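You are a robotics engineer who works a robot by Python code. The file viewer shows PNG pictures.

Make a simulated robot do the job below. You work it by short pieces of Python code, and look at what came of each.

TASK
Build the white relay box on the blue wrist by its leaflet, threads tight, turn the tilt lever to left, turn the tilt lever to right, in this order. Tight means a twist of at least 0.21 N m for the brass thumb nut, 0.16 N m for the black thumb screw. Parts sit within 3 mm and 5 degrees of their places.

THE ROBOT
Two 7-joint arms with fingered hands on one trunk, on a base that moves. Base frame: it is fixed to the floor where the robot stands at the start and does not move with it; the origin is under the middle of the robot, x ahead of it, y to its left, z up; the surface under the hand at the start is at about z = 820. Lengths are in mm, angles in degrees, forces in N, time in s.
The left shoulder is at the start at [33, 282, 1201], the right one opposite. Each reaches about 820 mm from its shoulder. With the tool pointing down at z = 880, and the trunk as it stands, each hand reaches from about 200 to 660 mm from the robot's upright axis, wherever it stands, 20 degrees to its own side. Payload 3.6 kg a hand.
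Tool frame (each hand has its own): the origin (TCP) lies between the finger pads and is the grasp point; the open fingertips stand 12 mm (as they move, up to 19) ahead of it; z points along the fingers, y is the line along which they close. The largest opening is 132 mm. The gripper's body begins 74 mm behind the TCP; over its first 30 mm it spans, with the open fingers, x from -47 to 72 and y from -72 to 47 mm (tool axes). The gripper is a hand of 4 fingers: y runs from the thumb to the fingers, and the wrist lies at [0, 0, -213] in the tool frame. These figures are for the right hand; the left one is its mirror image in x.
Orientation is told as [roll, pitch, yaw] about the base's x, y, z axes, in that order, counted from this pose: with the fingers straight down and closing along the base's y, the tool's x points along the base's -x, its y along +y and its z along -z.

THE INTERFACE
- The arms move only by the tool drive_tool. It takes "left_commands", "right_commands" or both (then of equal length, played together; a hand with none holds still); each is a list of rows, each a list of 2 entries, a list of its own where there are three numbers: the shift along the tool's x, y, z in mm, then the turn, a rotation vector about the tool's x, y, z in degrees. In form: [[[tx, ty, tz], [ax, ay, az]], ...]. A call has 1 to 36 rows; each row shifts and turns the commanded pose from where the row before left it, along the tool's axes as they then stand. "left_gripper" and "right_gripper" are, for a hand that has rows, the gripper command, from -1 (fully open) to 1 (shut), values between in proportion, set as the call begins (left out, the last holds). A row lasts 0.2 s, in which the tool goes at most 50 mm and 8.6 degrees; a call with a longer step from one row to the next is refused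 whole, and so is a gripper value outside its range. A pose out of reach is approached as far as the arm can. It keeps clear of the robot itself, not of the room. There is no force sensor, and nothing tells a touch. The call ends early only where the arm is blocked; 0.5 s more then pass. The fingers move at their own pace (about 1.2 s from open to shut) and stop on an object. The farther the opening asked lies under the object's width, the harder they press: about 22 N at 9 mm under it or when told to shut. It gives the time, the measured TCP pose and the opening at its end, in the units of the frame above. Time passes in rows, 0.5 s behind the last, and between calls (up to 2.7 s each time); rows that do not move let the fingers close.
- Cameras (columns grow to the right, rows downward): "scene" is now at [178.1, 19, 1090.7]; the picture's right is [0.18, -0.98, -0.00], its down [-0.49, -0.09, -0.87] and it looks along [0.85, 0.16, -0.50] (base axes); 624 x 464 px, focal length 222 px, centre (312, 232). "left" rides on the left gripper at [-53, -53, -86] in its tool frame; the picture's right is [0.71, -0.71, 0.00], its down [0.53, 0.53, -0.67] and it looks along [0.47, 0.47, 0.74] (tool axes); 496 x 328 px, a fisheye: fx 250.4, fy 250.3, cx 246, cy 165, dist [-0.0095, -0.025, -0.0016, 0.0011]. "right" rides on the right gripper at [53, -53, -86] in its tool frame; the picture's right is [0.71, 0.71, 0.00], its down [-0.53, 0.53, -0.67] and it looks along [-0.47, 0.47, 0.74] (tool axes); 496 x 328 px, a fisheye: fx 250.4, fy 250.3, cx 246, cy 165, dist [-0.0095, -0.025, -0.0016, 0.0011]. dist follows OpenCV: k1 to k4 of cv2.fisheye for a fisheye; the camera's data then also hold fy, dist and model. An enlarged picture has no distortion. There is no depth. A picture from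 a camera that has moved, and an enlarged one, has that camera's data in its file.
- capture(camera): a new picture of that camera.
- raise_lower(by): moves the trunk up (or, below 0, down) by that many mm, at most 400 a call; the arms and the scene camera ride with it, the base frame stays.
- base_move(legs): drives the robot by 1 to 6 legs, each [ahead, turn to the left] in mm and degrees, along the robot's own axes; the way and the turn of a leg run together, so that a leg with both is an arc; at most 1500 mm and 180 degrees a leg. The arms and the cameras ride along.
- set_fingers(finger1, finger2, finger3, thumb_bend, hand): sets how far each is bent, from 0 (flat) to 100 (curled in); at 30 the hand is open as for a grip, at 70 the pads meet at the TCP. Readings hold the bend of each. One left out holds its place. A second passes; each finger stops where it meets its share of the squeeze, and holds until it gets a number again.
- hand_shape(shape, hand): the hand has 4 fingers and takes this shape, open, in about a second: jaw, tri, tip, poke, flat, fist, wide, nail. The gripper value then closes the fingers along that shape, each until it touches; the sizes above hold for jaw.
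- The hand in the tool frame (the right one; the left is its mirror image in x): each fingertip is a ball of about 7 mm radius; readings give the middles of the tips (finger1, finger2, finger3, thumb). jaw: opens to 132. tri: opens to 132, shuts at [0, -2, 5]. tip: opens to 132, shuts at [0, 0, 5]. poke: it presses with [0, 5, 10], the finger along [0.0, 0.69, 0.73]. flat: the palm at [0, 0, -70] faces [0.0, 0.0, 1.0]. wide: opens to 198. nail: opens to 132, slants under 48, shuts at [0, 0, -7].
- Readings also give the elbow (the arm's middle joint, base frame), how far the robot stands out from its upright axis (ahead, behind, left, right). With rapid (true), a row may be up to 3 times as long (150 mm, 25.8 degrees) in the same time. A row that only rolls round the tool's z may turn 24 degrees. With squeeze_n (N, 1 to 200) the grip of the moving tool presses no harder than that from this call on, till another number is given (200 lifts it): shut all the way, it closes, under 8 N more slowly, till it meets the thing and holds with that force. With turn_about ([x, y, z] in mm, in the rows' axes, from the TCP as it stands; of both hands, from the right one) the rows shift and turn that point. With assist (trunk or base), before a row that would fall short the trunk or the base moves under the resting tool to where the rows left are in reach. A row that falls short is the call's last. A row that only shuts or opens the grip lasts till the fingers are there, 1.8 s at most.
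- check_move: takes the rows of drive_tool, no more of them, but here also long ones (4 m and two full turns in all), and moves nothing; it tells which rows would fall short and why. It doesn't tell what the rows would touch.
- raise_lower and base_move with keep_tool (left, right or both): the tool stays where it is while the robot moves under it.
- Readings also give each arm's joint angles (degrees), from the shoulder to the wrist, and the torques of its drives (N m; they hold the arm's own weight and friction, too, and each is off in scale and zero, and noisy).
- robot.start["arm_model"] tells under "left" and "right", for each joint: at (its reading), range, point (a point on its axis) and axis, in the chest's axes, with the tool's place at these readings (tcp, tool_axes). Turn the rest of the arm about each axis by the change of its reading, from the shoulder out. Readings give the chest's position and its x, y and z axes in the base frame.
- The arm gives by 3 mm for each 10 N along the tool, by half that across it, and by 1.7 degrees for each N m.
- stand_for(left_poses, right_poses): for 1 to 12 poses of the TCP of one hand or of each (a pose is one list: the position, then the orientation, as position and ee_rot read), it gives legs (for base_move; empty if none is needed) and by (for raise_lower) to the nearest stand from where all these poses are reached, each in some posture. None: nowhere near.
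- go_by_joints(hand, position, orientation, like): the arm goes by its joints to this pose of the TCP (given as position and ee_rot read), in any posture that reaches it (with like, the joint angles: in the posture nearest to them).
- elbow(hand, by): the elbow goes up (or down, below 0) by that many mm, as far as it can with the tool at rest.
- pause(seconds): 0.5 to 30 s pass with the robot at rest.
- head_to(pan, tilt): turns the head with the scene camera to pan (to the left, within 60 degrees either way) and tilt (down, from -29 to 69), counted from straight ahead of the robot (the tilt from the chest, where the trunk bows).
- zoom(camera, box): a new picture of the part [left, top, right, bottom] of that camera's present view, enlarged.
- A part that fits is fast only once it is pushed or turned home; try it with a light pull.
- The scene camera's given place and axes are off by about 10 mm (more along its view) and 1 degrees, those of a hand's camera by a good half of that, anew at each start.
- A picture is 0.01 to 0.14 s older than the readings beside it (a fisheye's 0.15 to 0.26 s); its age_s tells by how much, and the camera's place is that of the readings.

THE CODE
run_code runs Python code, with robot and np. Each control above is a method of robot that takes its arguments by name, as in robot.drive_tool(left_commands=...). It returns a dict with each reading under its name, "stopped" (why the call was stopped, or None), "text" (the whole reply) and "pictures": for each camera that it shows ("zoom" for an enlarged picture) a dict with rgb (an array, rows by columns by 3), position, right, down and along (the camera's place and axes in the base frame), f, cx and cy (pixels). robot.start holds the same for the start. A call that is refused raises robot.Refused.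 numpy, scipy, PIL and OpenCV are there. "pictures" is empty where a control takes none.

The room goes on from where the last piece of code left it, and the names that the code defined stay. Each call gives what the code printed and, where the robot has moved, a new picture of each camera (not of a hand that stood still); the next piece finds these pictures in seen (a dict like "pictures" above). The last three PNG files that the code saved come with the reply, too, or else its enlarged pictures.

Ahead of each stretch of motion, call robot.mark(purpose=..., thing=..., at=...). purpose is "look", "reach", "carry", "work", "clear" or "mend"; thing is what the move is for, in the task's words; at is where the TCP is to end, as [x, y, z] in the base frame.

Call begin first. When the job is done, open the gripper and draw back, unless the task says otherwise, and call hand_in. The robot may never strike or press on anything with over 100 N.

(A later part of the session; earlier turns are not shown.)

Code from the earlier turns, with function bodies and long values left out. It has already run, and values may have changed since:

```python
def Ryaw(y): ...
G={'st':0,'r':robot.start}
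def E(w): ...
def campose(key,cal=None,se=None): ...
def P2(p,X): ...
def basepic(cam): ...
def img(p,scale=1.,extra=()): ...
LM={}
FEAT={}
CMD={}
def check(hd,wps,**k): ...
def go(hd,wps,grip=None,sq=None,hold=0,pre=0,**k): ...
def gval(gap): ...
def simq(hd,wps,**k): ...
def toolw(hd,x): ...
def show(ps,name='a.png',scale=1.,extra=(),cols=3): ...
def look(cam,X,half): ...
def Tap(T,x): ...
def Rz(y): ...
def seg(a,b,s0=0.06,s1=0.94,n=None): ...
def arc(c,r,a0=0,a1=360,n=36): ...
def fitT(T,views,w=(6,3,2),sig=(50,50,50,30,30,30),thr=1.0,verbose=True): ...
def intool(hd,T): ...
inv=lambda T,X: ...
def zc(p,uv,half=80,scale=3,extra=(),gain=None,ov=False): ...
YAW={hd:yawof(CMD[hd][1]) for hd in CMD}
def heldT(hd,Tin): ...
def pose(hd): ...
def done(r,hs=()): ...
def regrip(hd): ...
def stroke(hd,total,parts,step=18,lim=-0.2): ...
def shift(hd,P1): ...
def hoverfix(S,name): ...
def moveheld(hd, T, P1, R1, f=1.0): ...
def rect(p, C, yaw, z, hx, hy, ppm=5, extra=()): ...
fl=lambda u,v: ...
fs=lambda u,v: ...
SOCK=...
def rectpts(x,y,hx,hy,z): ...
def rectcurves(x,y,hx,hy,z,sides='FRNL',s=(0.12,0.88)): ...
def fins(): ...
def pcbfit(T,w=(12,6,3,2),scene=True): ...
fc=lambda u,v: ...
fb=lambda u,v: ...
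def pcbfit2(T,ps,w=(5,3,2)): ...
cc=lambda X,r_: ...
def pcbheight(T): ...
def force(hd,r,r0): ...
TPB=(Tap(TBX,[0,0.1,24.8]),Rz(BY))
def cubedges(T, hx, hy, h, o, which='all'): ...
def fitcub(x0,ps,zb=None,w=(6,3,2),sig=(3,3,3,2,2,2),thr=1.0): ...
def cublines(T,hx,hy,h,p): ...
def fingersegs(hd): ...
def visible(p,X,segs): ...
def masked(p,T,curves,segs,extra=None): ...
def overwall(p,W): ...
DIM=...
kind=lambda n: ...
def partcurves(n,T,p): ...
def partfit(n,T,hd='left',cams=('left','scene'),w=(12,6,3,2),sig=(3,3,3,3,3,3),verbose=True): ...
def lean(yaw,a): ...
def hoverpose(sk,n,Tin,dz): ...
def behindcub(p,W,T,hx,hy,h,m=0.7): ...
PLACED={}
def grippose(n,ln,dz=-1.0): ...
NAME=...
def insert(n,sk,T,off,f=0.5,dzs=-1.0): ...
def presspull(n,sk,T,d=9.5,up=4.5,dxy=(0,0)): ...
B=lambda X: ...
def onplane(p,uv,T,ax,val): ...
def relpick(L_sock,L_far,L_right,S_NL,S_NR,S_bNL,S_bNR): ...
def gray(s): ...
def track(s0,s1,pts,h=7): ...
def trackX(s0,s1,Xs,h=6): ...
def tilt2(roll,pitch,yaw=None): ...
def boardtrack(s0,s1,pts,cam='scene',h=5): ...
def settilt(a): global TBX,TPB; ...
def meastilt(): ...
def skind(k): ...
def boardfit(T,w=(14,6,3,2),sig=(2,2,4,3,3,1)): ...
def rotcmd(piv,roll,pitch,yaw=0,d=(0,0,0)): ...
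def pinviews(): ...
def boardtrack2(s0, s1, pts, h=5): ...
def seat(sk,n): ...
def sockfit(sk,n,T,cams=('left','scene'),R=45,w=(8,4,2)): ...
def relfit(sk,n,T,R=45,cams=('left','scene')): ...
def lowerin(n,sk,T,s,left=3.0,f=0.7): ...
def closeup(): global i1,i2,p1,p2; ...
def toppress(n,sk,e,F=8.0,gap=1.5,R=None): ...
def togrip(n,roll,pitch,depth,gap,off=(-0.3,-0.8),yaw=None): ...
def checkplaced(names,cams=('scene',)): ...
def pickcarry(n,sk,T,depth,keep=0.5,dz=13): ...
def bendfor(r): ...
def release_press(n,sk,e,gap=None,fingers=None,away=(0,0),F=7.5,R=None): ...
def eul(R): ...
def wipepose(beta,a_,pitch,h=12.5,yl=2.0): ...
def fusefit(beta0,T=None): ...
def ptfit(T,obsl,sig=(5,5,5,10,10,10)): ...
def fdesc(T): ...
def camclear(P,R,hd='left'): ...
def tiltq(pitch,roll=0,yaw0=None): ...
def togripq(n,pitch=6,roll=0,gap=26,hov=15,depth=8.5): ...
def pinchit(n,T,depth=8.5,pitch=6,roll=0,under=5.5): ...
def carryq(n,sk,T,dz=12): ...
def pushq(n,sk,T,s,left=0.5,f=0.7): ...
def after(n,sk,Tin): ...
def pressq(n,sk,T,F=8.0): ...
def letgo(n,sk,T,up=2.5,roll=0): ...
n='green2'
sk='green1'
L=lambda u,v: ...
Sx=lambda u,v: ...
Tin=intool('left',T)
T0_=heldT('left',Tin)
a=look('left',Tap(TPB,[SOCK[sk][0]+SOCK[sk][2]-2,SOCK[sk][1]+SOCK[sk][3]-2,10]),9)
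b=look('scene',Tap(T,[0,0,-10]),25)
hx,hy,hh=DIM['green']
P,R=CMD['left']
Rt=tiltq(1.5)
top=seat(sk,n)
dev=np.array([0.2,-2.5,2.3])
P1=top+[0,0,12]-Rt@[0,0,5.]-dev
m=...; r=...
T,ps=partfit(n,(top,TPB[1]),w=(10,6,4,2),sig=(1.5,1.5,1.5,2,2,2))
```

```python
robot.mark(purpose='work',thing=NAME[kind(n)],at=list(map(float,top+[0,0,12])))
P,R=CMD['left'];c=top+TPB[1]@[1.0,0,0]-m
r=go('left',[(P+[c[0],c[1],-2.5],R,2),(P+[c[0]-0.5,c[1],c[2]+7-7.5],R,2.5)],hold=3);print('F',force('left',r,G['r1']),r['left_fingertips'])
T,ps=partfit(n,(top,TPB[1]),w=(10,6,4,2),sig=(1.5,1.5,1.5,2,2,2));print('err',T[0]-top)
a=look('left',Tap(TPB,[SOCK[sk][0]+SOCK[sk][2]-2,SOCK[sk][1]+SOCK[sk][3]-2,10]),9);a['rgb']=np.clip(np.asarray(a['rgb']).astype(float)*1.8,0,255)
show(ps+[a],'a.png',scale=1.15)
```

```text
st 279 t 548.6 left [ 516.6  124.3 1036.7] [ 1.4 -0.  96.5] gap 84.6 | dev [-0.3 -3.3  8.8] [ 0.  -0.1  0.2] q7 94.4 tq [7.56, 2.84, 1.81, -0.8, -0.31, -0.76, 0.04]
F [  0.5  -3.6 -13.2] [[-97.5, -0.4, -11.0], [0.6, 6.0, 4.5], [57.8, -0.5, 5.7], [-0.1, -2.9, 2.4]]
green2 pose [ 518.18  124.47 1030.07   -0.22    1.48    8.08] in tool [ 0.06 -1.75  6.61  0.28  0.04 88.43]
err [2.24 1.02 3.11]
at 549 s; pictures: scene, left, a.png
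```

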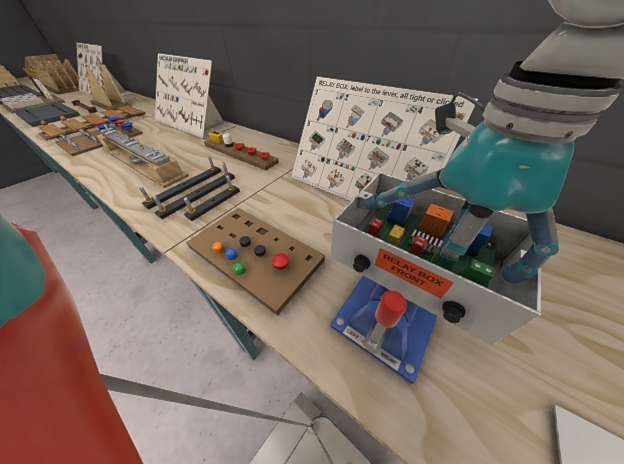

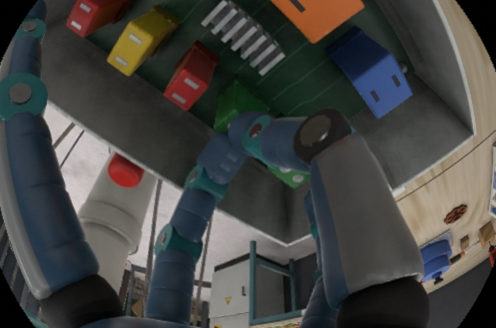

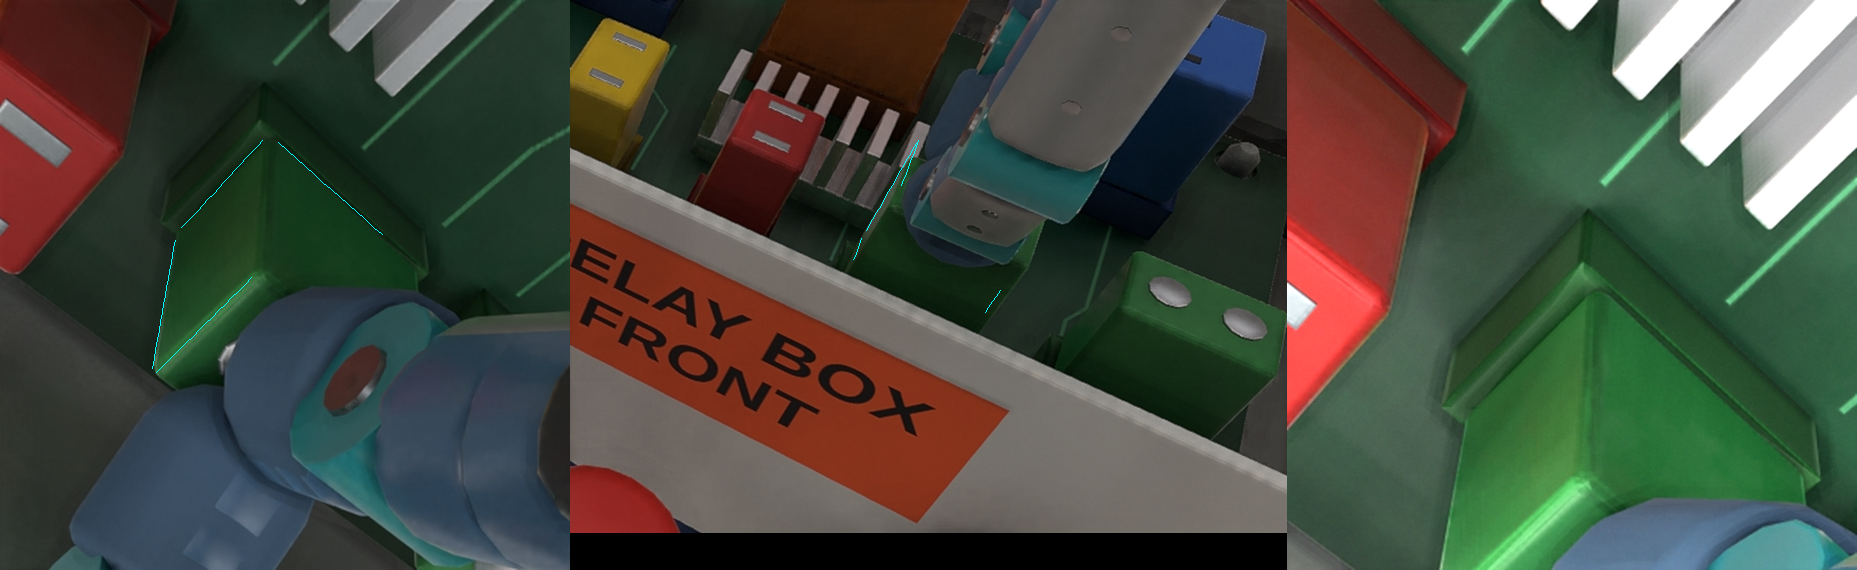

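```python
PLACED['green1']='green2'
robot.mark(purpose='clear',thing='green fuse',at=[478.,400.,1075.])
P,R=CMD['left'];Rk=Ryaw(80)
r=go('left',[(P+[0,0,14],R,7)],ease=False)
r=go('left',[([P[0],P[1]+3,1066],R,20),([P[0]-4,P[1]+45,1078],R),([478,402,1072],Rk)],grip=gval(60),rnd=0.8,hold=2) if False else None
r=go('left',[([P[0],P[1]+3,1066],R,20),([P[0]-4,P[1]+45,1078],R),([478,402,1072],Rk)],rnd=0.8,hold=2)
meastilt();print(G.get('tilt'))
o=checkplaced(list(PLACED))
p=look('scene',Tap(TPB,[0,0,25]),105)
pl=robot.capture(camera='left')['pictures']['left']
show([img(p,2.0),img(pl,1.3)],'a.png',cols=2)
```

```text
st 280 t 549.5 left [ 517.1  125.8 1045.1] [ 1.7 -0.1 96.5] gap 85.3 | dev [ 0.2 -1.9  3.2] [0.1 0.3 0.2] q7 94.1 tq [11.0, 4.74, 3.69, -0.92, -0.14, -0.02, 0.09]
st 281 t 552.1 left [ 477.4  397.4 1072.8] [ 0.1 -0.1 80. ] gap 85.2 | dev [-0.6 -4.6  0.8] [0.1 0.1 0. ] q7 53.6 tq [8.94, 2.42, 3.39, 0.05, -0.17, 0.11, 0.17]
lugL 0.79 [-0.1 -0.5] 1.0
lugR 0.64 [-0.7  0.6] 0.98
0.7140621943694571
orange [-0.1  1.4  0.8] [-1.4 -3.7 -0.2]
blueR [-0.1  0.4  1.4] [ 0.1 -2.1  1.1]
blueL [-0.2  0.7  1. ] [-0.9 -2.1 -0.9]
red2 [ 0.  -0.5  0.8] [ 0.1 -0.7  0.4]
yellow [-0.2  0.6  0.1] [-0.6 -0.1 -0.6]
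green2 [0.1 0.5 0.5] [0.2 0.  0.8]
red1 [-0.2  0.3  0.6] [-0.3 -0.2 -0.8]
green1 [-0.1 -0.3  0.5] [0.4 0.  0.3]
at 552 s; pictures: scene, left, a.png
```

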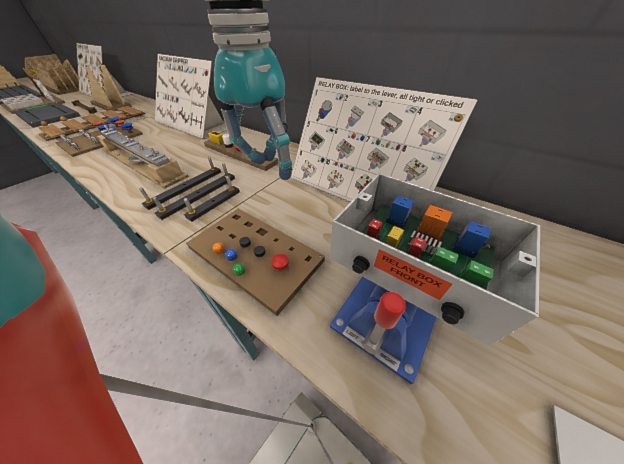

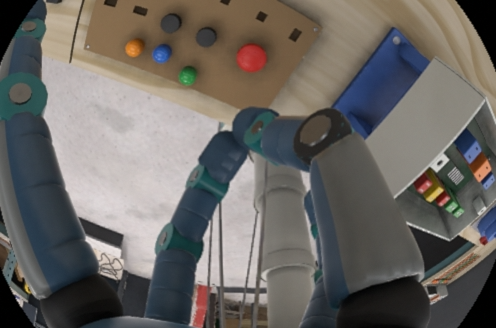

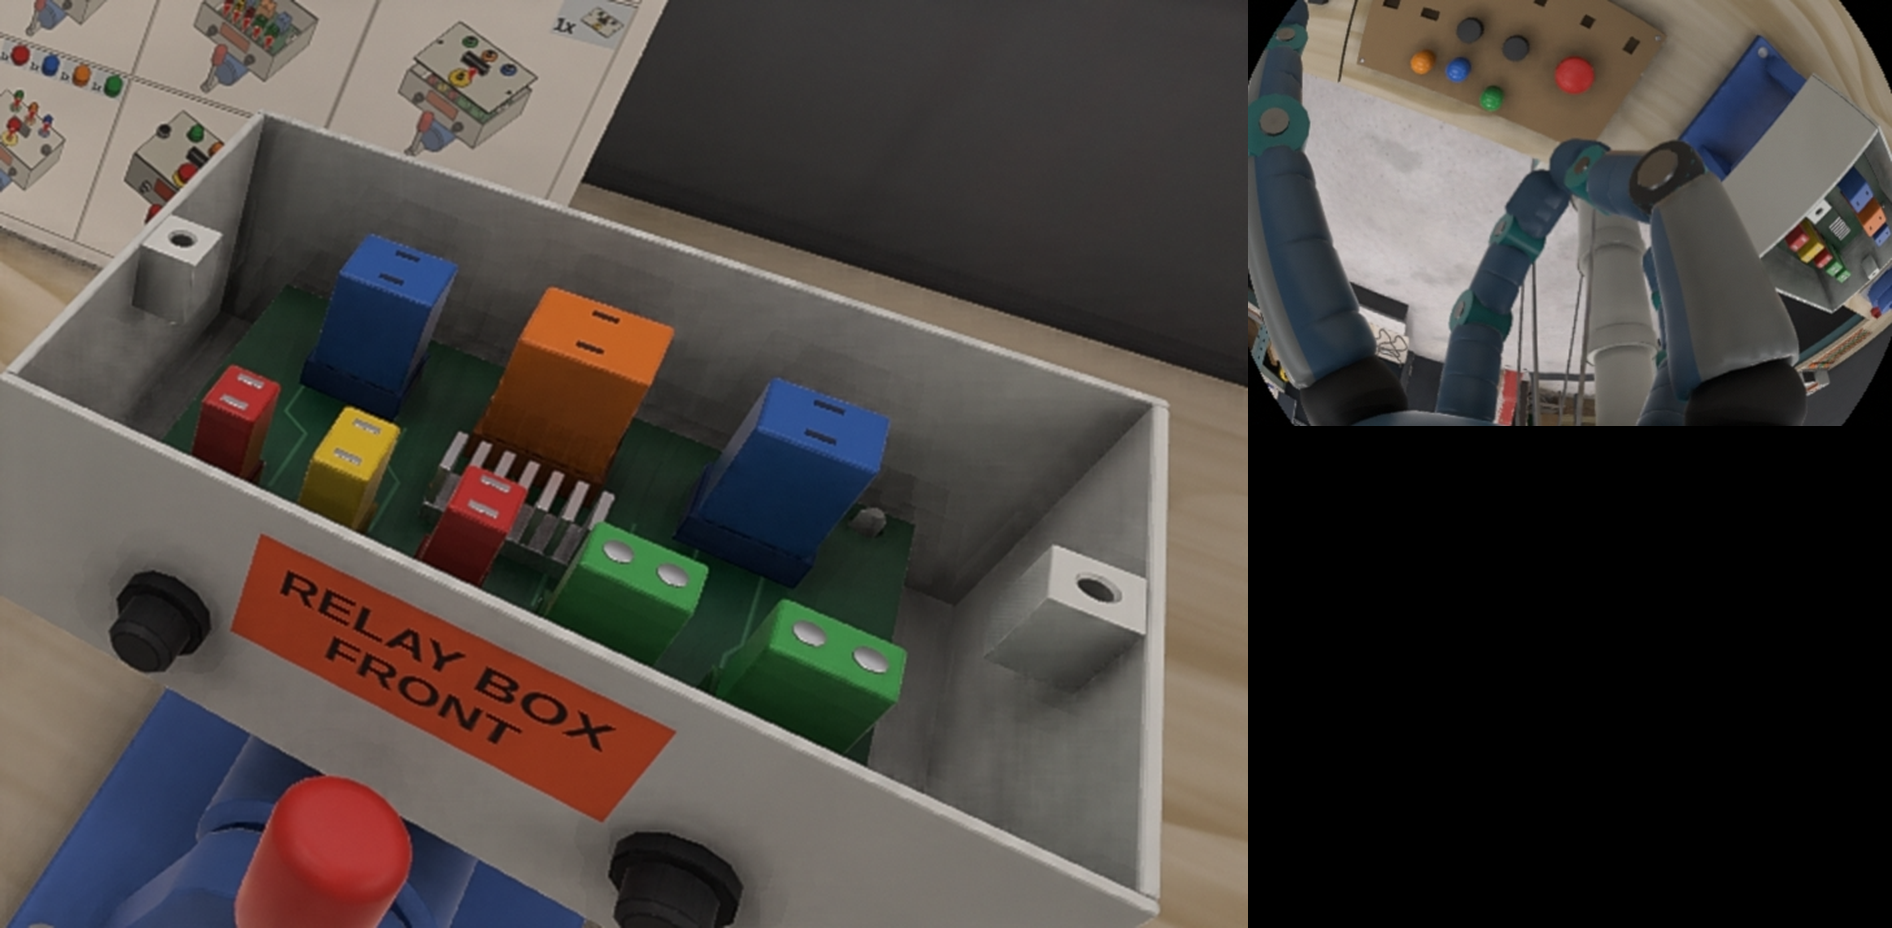

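```python
ims=[]
for k in ('blueL','orange','blueR'):
    X=Tap(TPB,[SOCK[k][0]-8,SOCK[k][1],14]);p=look('scene',X,20);ims.append(zc(p,P2(p,X),130,2.3,gain=(1,90)))
X=Tap(TPB,[48,-70,3]);p=look('scene',X,15);ims.append(zc(p,P2(p,X),130,2.3,gain=(1,90)))
show(ims,'a.png',cols=2)
z=robot.zoom(camera='scene',box=[400,125,480,185])['pictures']['zoom']
z2=robot.zoom(camera='scene',box=[296,140,396,205])['pictures']['zoom']
show([z,z2],'b.png',scale=1.5,cols=2)
```

```text
at 552 s; pictures: a.png, b.png
```

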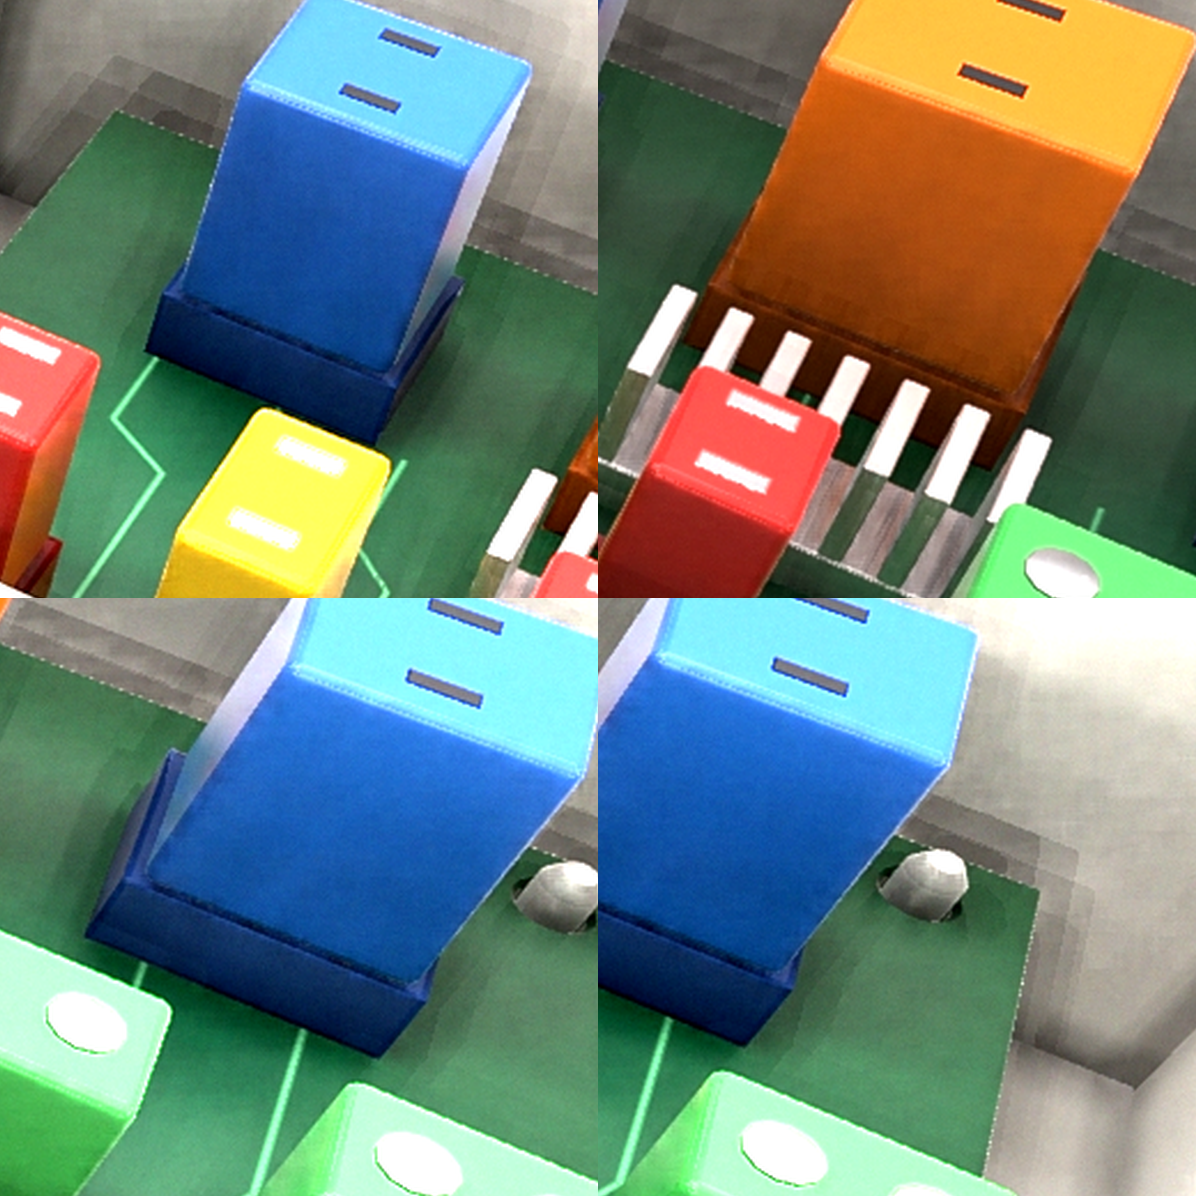

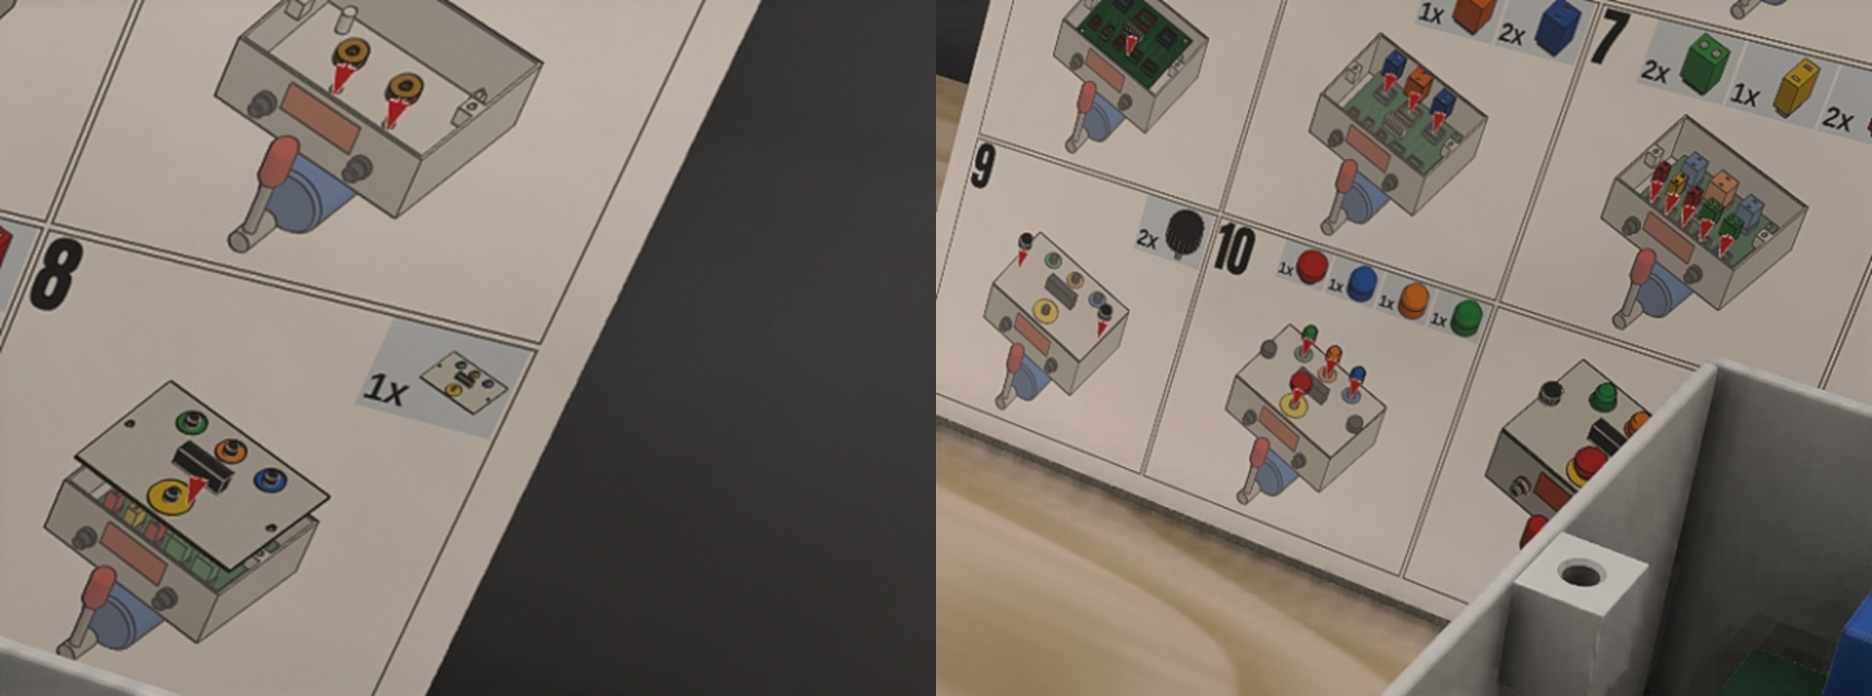

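```python
print({k:np.round(LM[k],1) for k in LM if k.startswith('lid') or k in('dB','dO','dG','dY','lugL','lugR')})
print({k:FEAT[k] for k in FEAT if k.startswith('lid') or k in('dB','dO','dG','dY')})
print(pose('right'),CMD['right'],YAW['right'])
pr=robot.capture(camera='right')['pictures']['right']
p=look('right',[510,-205,831],125);p2=look('right',[510,-205,838],45)
show([img(pr,1.2),img(p,1.3),img(p2,1.3)],'a.png',cols=3)
```

```text
{'lidc1': array([556.6, -86.7, 829.9]), 'lidc2': array([ 420.1, -113.9,  830.2]), 'lidc3': array([ 597.5, -292.2,  830.1]), 'lidhL': array([ 490.2, -110.3,  830.9]), 'lidhR': array([ 527. , -295.4,  830.9]), 'dB': array([ 455.6, -160.7,  830.8]), 'dO': array([ 465.8, -211.6,  830.8]), 'dG': array([ 475.9, -262.6,  830.8]), 'dY': array([ 550.1, -194.7,  830.8]), 'lugL': array([ 531.8,  249.1, 1038.1]), 'lugR': array([ 555.1,   60.6, 1038.1])}
{'dB': {'t': 'c', 'X': array([ 464.97, -167.06,  830.99]), 'r': 16, 'half': 40}, 'dO': {'t': 'c', 'X': array([ 475.26, -218.39,  831.46]), 'r': 16, 'half': 40}, 'dG': {'t': 'c', 'X': array([ 485.68, -269.88,  831.75]), 'r': 16, 'half': 40}, 'dY': {'t': 'c', 'X': array([ 560.11, -200.96,  833.24]), 'r': 23, 'half': 40, 'q': 0.5}}
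(array([ 532.44,  -94.59, 1219.22]), array([[ 0.51,  0.86, -0.01],
       [ 0.86, -0.51,  0.01],
       [ 0.01, -0.01, -1.  ]])) (array([ 531.1,  -95.3, 1219.1]), array([[ 0.51,  0.86, -0.  ],
       [ 0.86, -0.51,  0.01],
       [ 0.01, -0.01, -1.  ]])) -120.9
at 552 s; pictures: a.png
```

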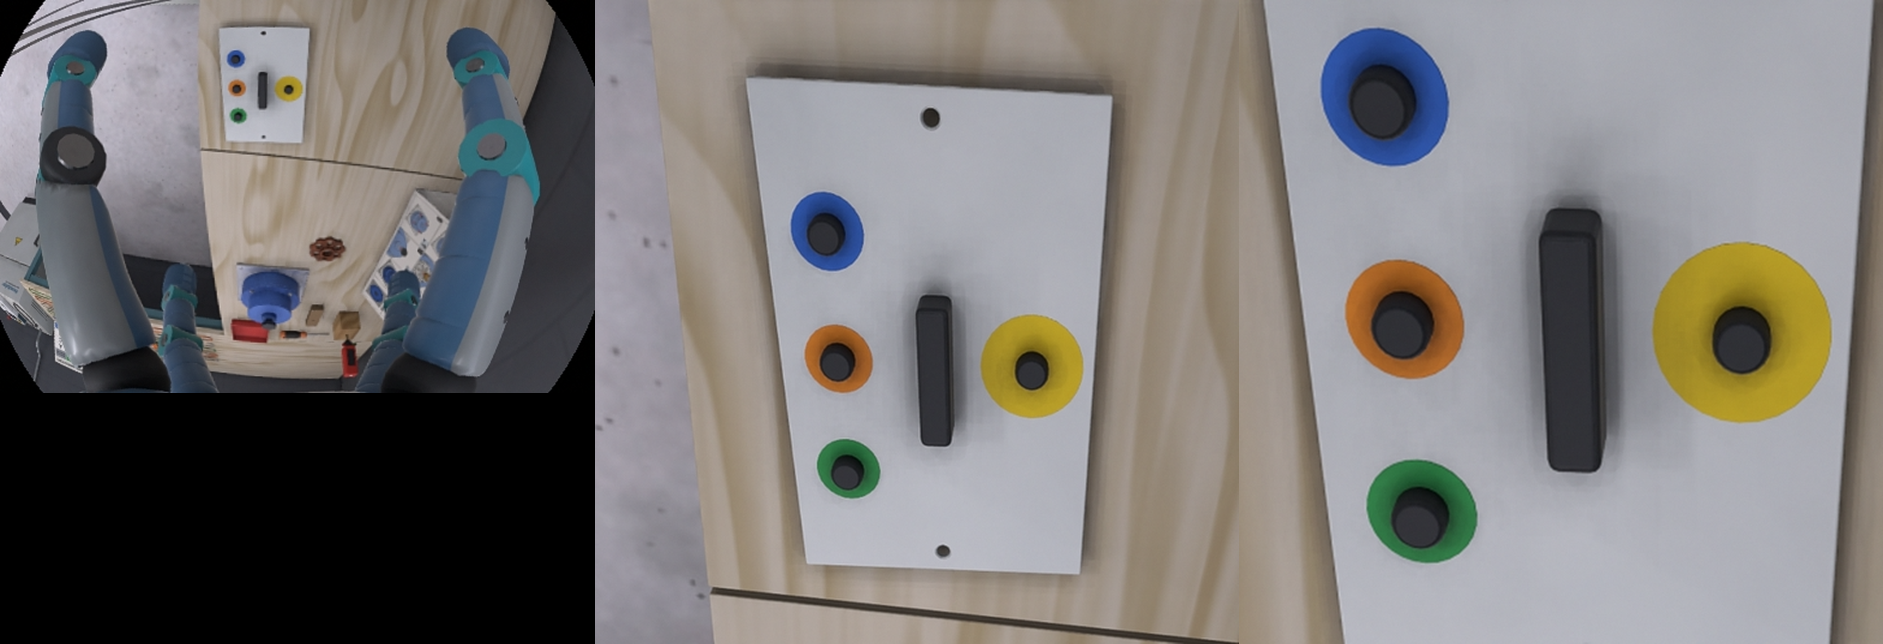

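```python
b=basepic('scene');R_,t_=campose(b['key']);print(t_,R_[:,2])
for pan in (40,20,10,0,-10):
    Rr=Rz(pan-40.1)@R_;c0=np.array([153.5,61.5,0]);tt=c0+Rz(pan-40.1)@(t_-c0);out=[]
    for X in ([420,-114,830],[461,-319,830],[597,-292,830],[510,-203,850],[462,250,1039],[486,43,1039],[445,431,855],[389,507,858]):
        q=Rr.T@(np.array(X)-tt);out.append((int(312+222*q[0]/q[2]),int(232+222*q[1]/q[2])))
    print(pan,out)
im=rect(p,np.array([508.6,-202.85]),11.25,830.8,75,110,ppm=6);im.save('a.png')
```

```text
[ 294.73  125.02 1228.29] [ 0.51  0.49 -0.71]
40 [(569, 548), (966, 824), (803, 534), (711, 545), (331, 220), (535, 314), (259, 249), (217, 245)]
20 [(475, 420), (662, 464), (587, 345), (546, 374), (232, 220), (403, 254), (179, 270), (127, 279)]
10 [(436, 382), (580, 386), (520, 299), (490, 330), (180, 229), (350, 240), (133, 290), (72, 309)]
0 [(401, 356), (518, 335), (466, 268), (442, 300), (121, 245), (301, 234), (81, 320), (5, 353)]
-10 [(368, 337), (466, 300), (419, 248), (400, 280), (52, 270), (253, 234), (17, 364), (-82, 419)]
at 552 s; pictures: a.png
```

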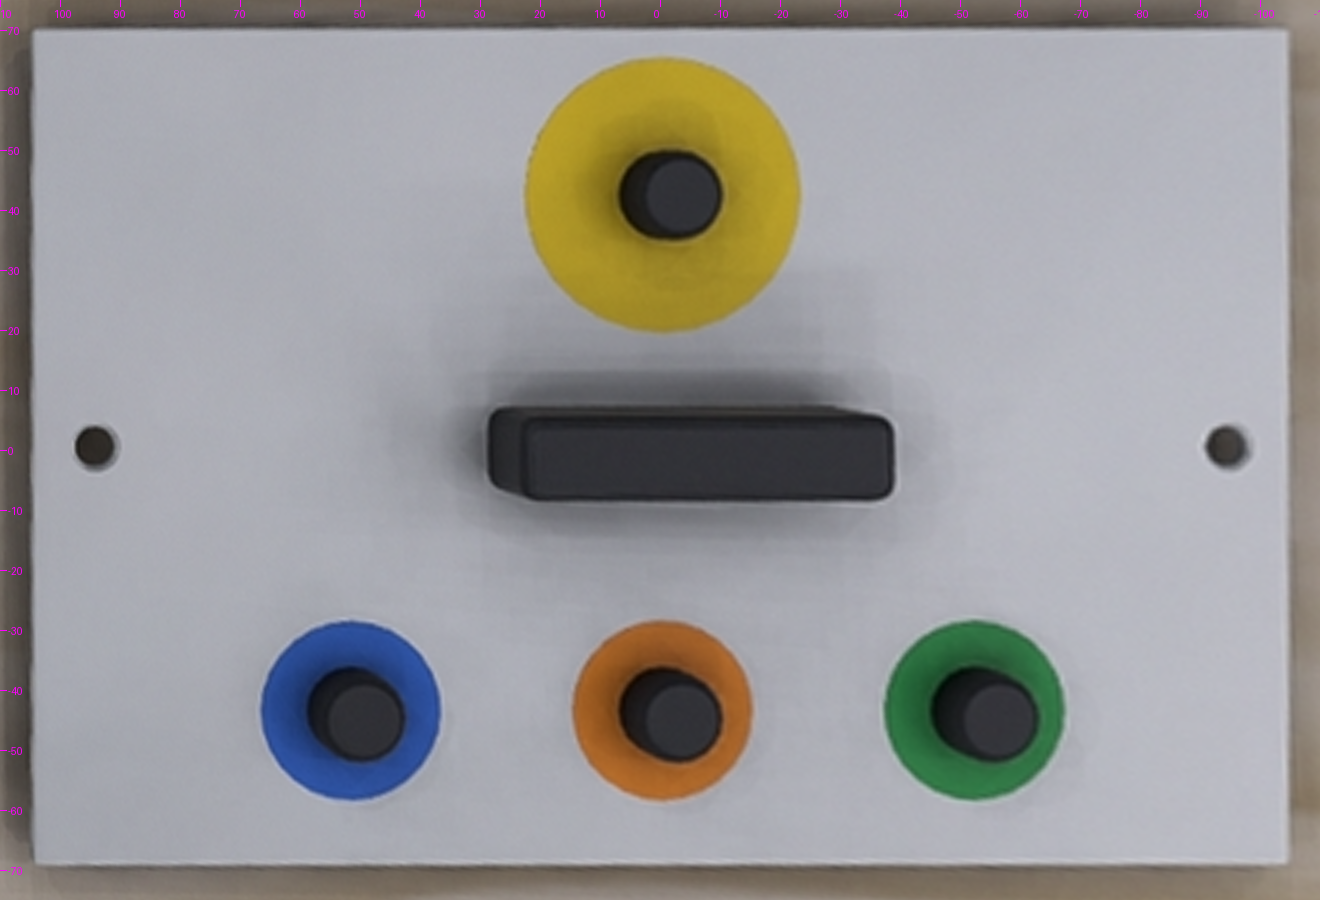

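```python
robot.mark(purpose='look',thing='lid',at=[509.,-203.,850.])
r=done(robot.head_to(pan=12,tilt=45));meastilt();print(G['tilt'])
TL=(np.array([508.6,-202.85,830.8])+Rz(11.25)@[0.6,-0.2,0],Rz(11.25))
# lid model in its final frame (yellow disc at -x); now it is turned by 180
TL=(TL[0],TL[1]@Rz(180))
STUB={'mush':(-42.1,0),'capG':(43.9,52),'capO':(43.9,0),'capB':(43.9,-52)}
def lidcurves(p,T):
    cv=[seg([69.5,-104.5,0],[69.5,104.5,0]),seg([-69.5,-104.5,0],[-69.5,104.5,0]),seg([-69.5,104.5,0],[69.5,104.5,0]),seg([-69.5,-104.5,0],[69.5,-104.5,0])]
    cv+=[arc([-42.1,0,0],22.9)]+[arc([43.9,y,0],14.9) for y in (52,0,-52)]
    return cv
ps_=look('scene',TL[0],120);ph=look('scene',TL[0]+[0,0,10],45)
def cub(T,hx,hy,z0,z1):
    c=lambda x,y,z:Tap(T,[x,y,z]);q=[(hx,hy),(hx,-hy),(-hx,-hy),(-hx,hy),(hx,hy)]
    return [np.array([c(x,y,z) for x,y in q]) for z in (z0,z1)]+[np.array([c(x,y,z0),c(x,y,z1)]) for x,y in q[:4]]
show([ps_,ph],'a.png',scale=1.5,extra=cub(TL,6.7,29,0,21)+[Tap(TL,c[0]) for c in lidcurves(ps_,TL)])
for yp,yq in ((-78.75,96.8),(-168.75,6.8)):
    wps=[([509,-203,900],yp),([509,-203,846],yp),([509,-190,1000],(yp+yq)/2),([525,-90,1095],yq),([542,154,1095],yq),([542,154,1060],yq)]
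    print(simq('right',wps[:2]),simq('right',wps));c=check('right',wps)
```

```text
lugL 0.81 [-0.3 -0.5] 1.0
lugR 0.59 [ 0. -0.] 1.0
0.6960416683603687
(array([ 40.,  52., -82.,  99.,  54., -61.,  56.]), np.float64(0.0)) (array([ 88.,   8., -87.,  76.,  89., -75., -98.]), np.float64(0.1))
40 rows: every row is in reach
right fingertips at the last pose, as now bent (base frame): [[552.0, 75.0, 1059.0], [458.0, 144.0, 1061.0], [533.0, 233.0, 1059.0], [627.0, 164.0, 1062.0]]
(array([ 36.,  51., -75.,  99.,  52., -64., 143.]), np.float64(0.0)) (array([ 85.,   8., -84.,  76.,  85., -78.,  -8.]), np.float64(0.1))
40 rows: every row is in reach
right fingertips at the last pose, as now bent (base frame): [[463.0, 145.0, 1059.0], [532.0, 239.0, 1061.0], [621.0, 164.0, 1059.0], [552.0, 70.0, 1062.0]]
at 553 s; pictures: scene, a.png
```

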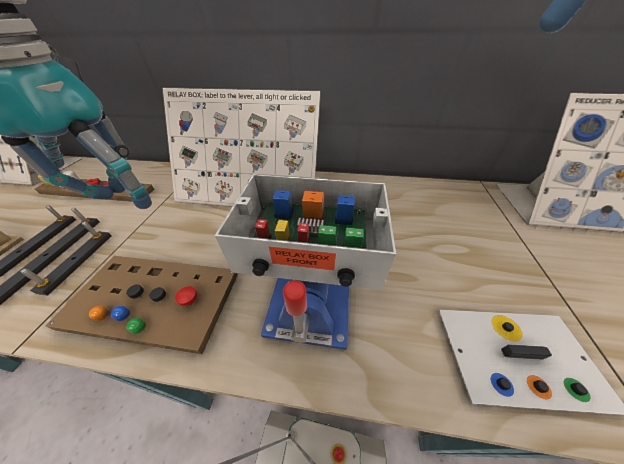

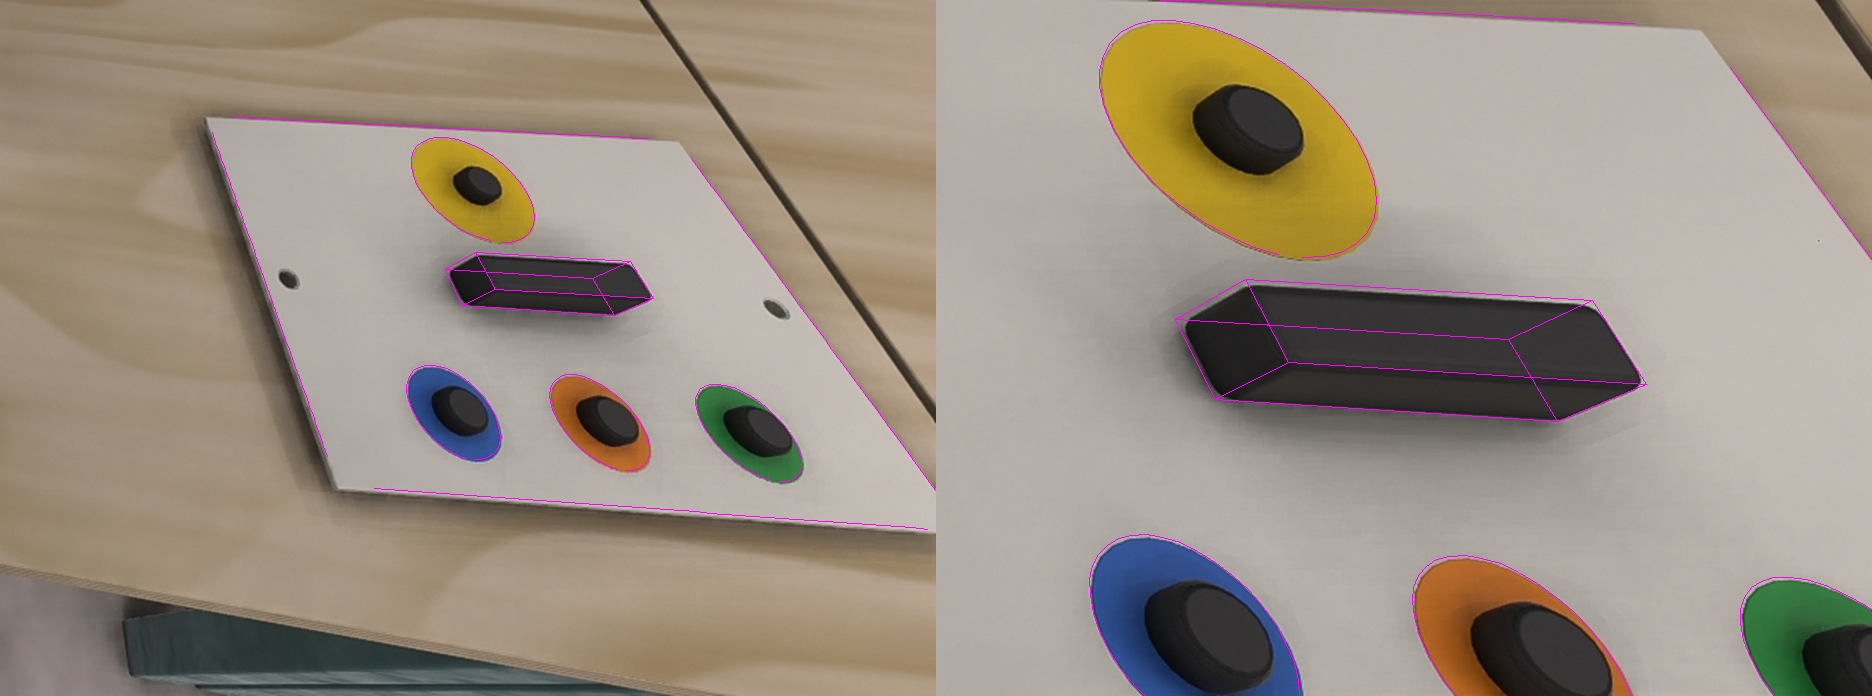

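```python
Pg=TL[0]+[0,0,15.5]
robot.mark(purpose='reach',thing='lid',at=list(map(float,Pg)))
r=done(robot.set_fingers(hand='right',finger1=48,finger3=48,finger2=62,thumb_bend=61),['right']);print(r['right_fingertips'])
r=go('right',[([512,-195,960],-85),(Pg+[0,0,50],-78.75),(Pg+[0,0,24],-78.75,15)],rnd=1.0,hold=3);print(r['right_fingertips'])
def lidfit(T,cams=('right','scene'),w=(10,5,3,2),sig=(5,5,5,3,3,3),hands=('right',),ex=None):
    segs=sum([fingersegs(h) for h in hands],[]);views=[]
    def ex2(p,W):
        ok=~behindcub(p,W,(Tap(T,[0,0,21]),T[1]),7.5,30,21,m=0.3)
        for x,y in STUB.values(): ok&=~behindcub(p,W,(Tap(T,[x,y,10]),T[1]),8,8,9.5,m=0.3)
        return ok
    for c in cams:
        for X,hf in ([((0,0,0),125)] if c!='scene' else [((0,52,0),78),((0,-52,0),78)]):
            try: p=look(c,Tap(T,X),hf)
            except ValueError: continue
            views.append((p,masked(p,T,lidcurves(p,T),segs,ex2)))
    T=fitT(T,views,w=w,sig=sig,thr=0.6,verbose=True);return T,[v[0] for v in views]
TL,ps=lidfit(TL);print('tips in lid',[inv(TL,x).round(1) for x in toolw('right',r['right_fingertips'])])
show(ps,'a.png',scale=1.05)
```

```text
st 283 t 554.6 right [ 532.4  -94.4 1219.4] [  -0.6    0.5 -120.9] gap 51.8 | dev [1.3 0.9 0.3] [0.  0.1 0. ] q7 115.2 tq [12.39, 2.91, 4.88, -1.0, -0.03, -0.04, -0.09]
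[[53.8, 0.0, 7.3], [0.0, 46.2, 9.9], [-52.7, -0.2, 8.5], [0.5, -40.1, 12.3]]
st 284 t 557.7 right [ 509.2 -201.2  870.8] [ -0.    0.1 -78.8] gap 33.9 | dev [-0.   1.7  0.5] [ 0.1  0.  -0. ] q7 56.5 tq [10.02, 5.37, 3.87, 1.75, 0.0, -0.1, -0.05]
[[42.5, 0.1, 6.8], [0.2, 20.6, 5.2], [-43.0, 0.5, 6.1], [-0.5, -21.8, 5.3]]
fit [ 508.68 -203.26  830.65    0.19    0.05 -168.73] sd [0.07 0.09 0.13 0.13 0.13 0.07] inl [0.6, 0.4, 1.0, 1.0, 1.0, 1.0, 1.0, 1.0, 1.0, 1.0, 0.8, 1.0, 1.0, 1.0, 1.0, 1.0, 0.0, 1.0, 0.0, 0.9, 1.0, 1.0, 1.0, 1.0, 1.0, 1.0, 0.0, 1.0, 0.4, 1.0, 1.0, 1.0, 1.0, 1.0, 1.0]
tips in lid [array([ -1. , -44.3,  33.6]), array([-21.5,  -2. ,  34.9]), array([-1.4, 41.2, 33.8]), array([20.9, -1.3, 34.9])]
at 558 s; pictures: scene, right, a.png
```

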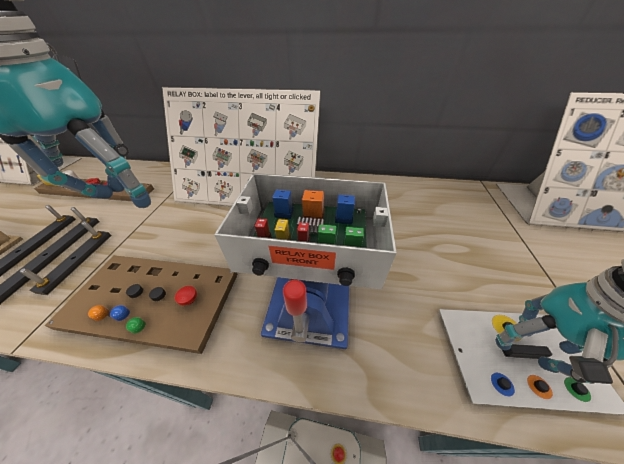

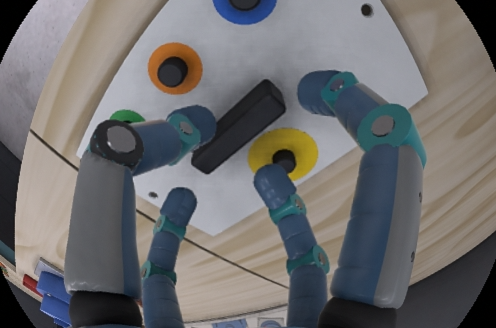

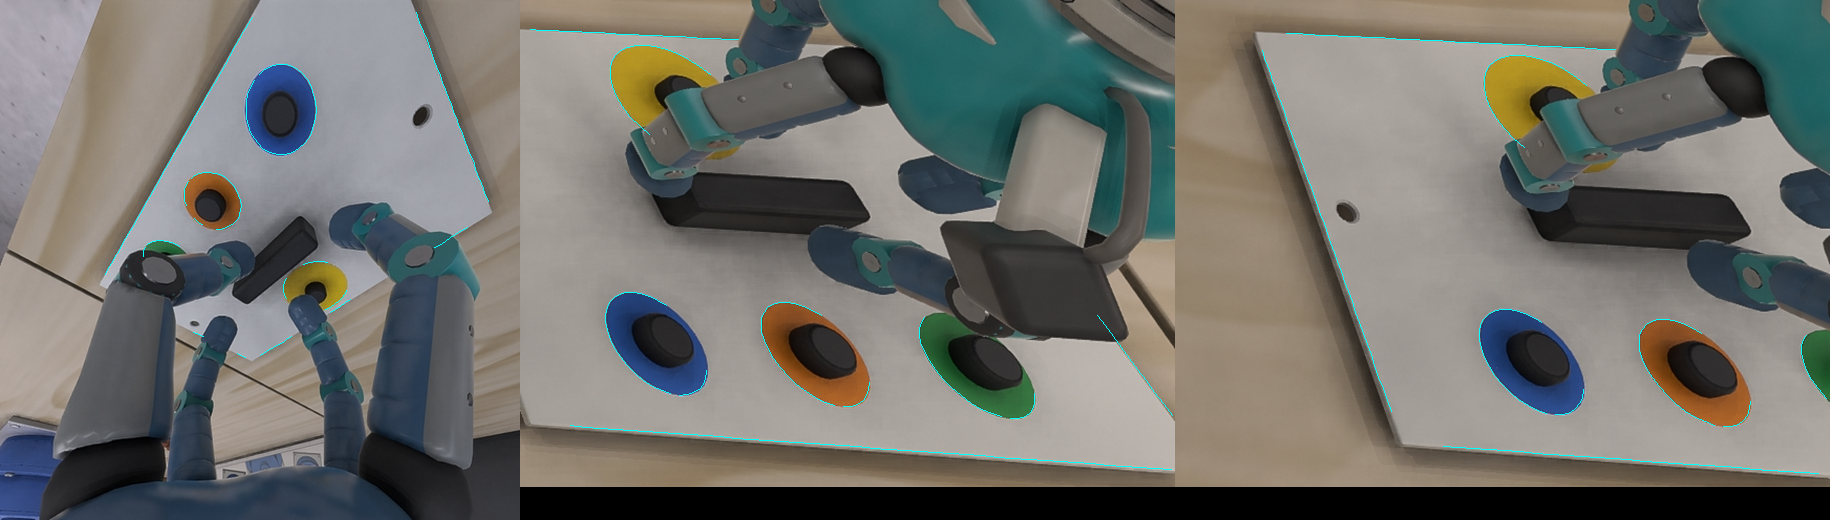

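```python
P,R=CMD['right'];r=go('right',[(P+TL[1]@[0.8,1.6,-22.8],R,7)],hold=1);print('tips in lid',[inv(TL,x).round(1) for x in toolw('right',r['right_fingertips'])])
r=done(robot.set_fingers(hand='right',finger1=60,finger3=60,finger2=72,thumb_bend=70),['right']);print(r['right_fingertips'],r['right_bend'])
TL,ps=lidfit(TL);print('tips in lid',[inv(TL,x).round(1) for x in toolw('right',r['right_fingertips'])]);G['r0']=r
show(ps,'a.png',scale=1.05)
```

```text
st 285 t 559.1 right [ 508.5 -202.8  849.4] [ -0.1   0.1 -78.7] gap 33.9 | dev [-0.3  1.9  1.9] [0.1 0.1 0. ] q7 55.3 tq [9.52, 4.62, 3.55, 1.37, -0.08, 0.0, -0.08]
tips in lid [array([  0. , -42.9,  12.1]), array([-20.5,  -0.6,  13.5]), array([-0.4, 42.6, 12.4]), array([21.9,  0.1, 13.5])]
st 286 t 560.3 right [ 508.3 -203.1  849.9] [ -0.    0.  -78.7] gap 21.1 | dev [-0.5  1.6  2.4] [0.  0.1 0. ] q7 55.4 tq [9.66, 4.61, 3.58, 0.91, -0.17, 0.05, -0.05]
[[35.3, -0.1, 7.3], [0.3, 13.3, 7.2], [-34.1, 0.3, 7.4], [0.2, -8.6, 6.9]] [52.0, 65.0, 53.0, 70.0]
fit [ 509.39 -202.9   831.12    0.02   -0.09 -168.72] sd [0.07 0.09 0.12 0.1  0.13 0.07] inl [1.0, 1.0, 1.0, 1.0, 1.0, 1.0, 1.0, 1.0, 1.0, 1.0, 1.0, 1.0, 1.0, 0.0, 1.0, 1.0, 1.0, 1.0, 1.0, 1.0, 1.0, 1.0, 1.0, 0.0, 1.0, 1.0, 1.0, 1.0, 1.0, 1.0, 1.0, 1.0]
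tips in lid [array([  1.2, -35.3,  11.5]), array([-12.2,  -0.3,  11.6]), array([ 0.8, 34.1, 11.3]), array([ 9.7, -0.2, 11.9])]
at 560 s; pictures: scene, right, a.png
```

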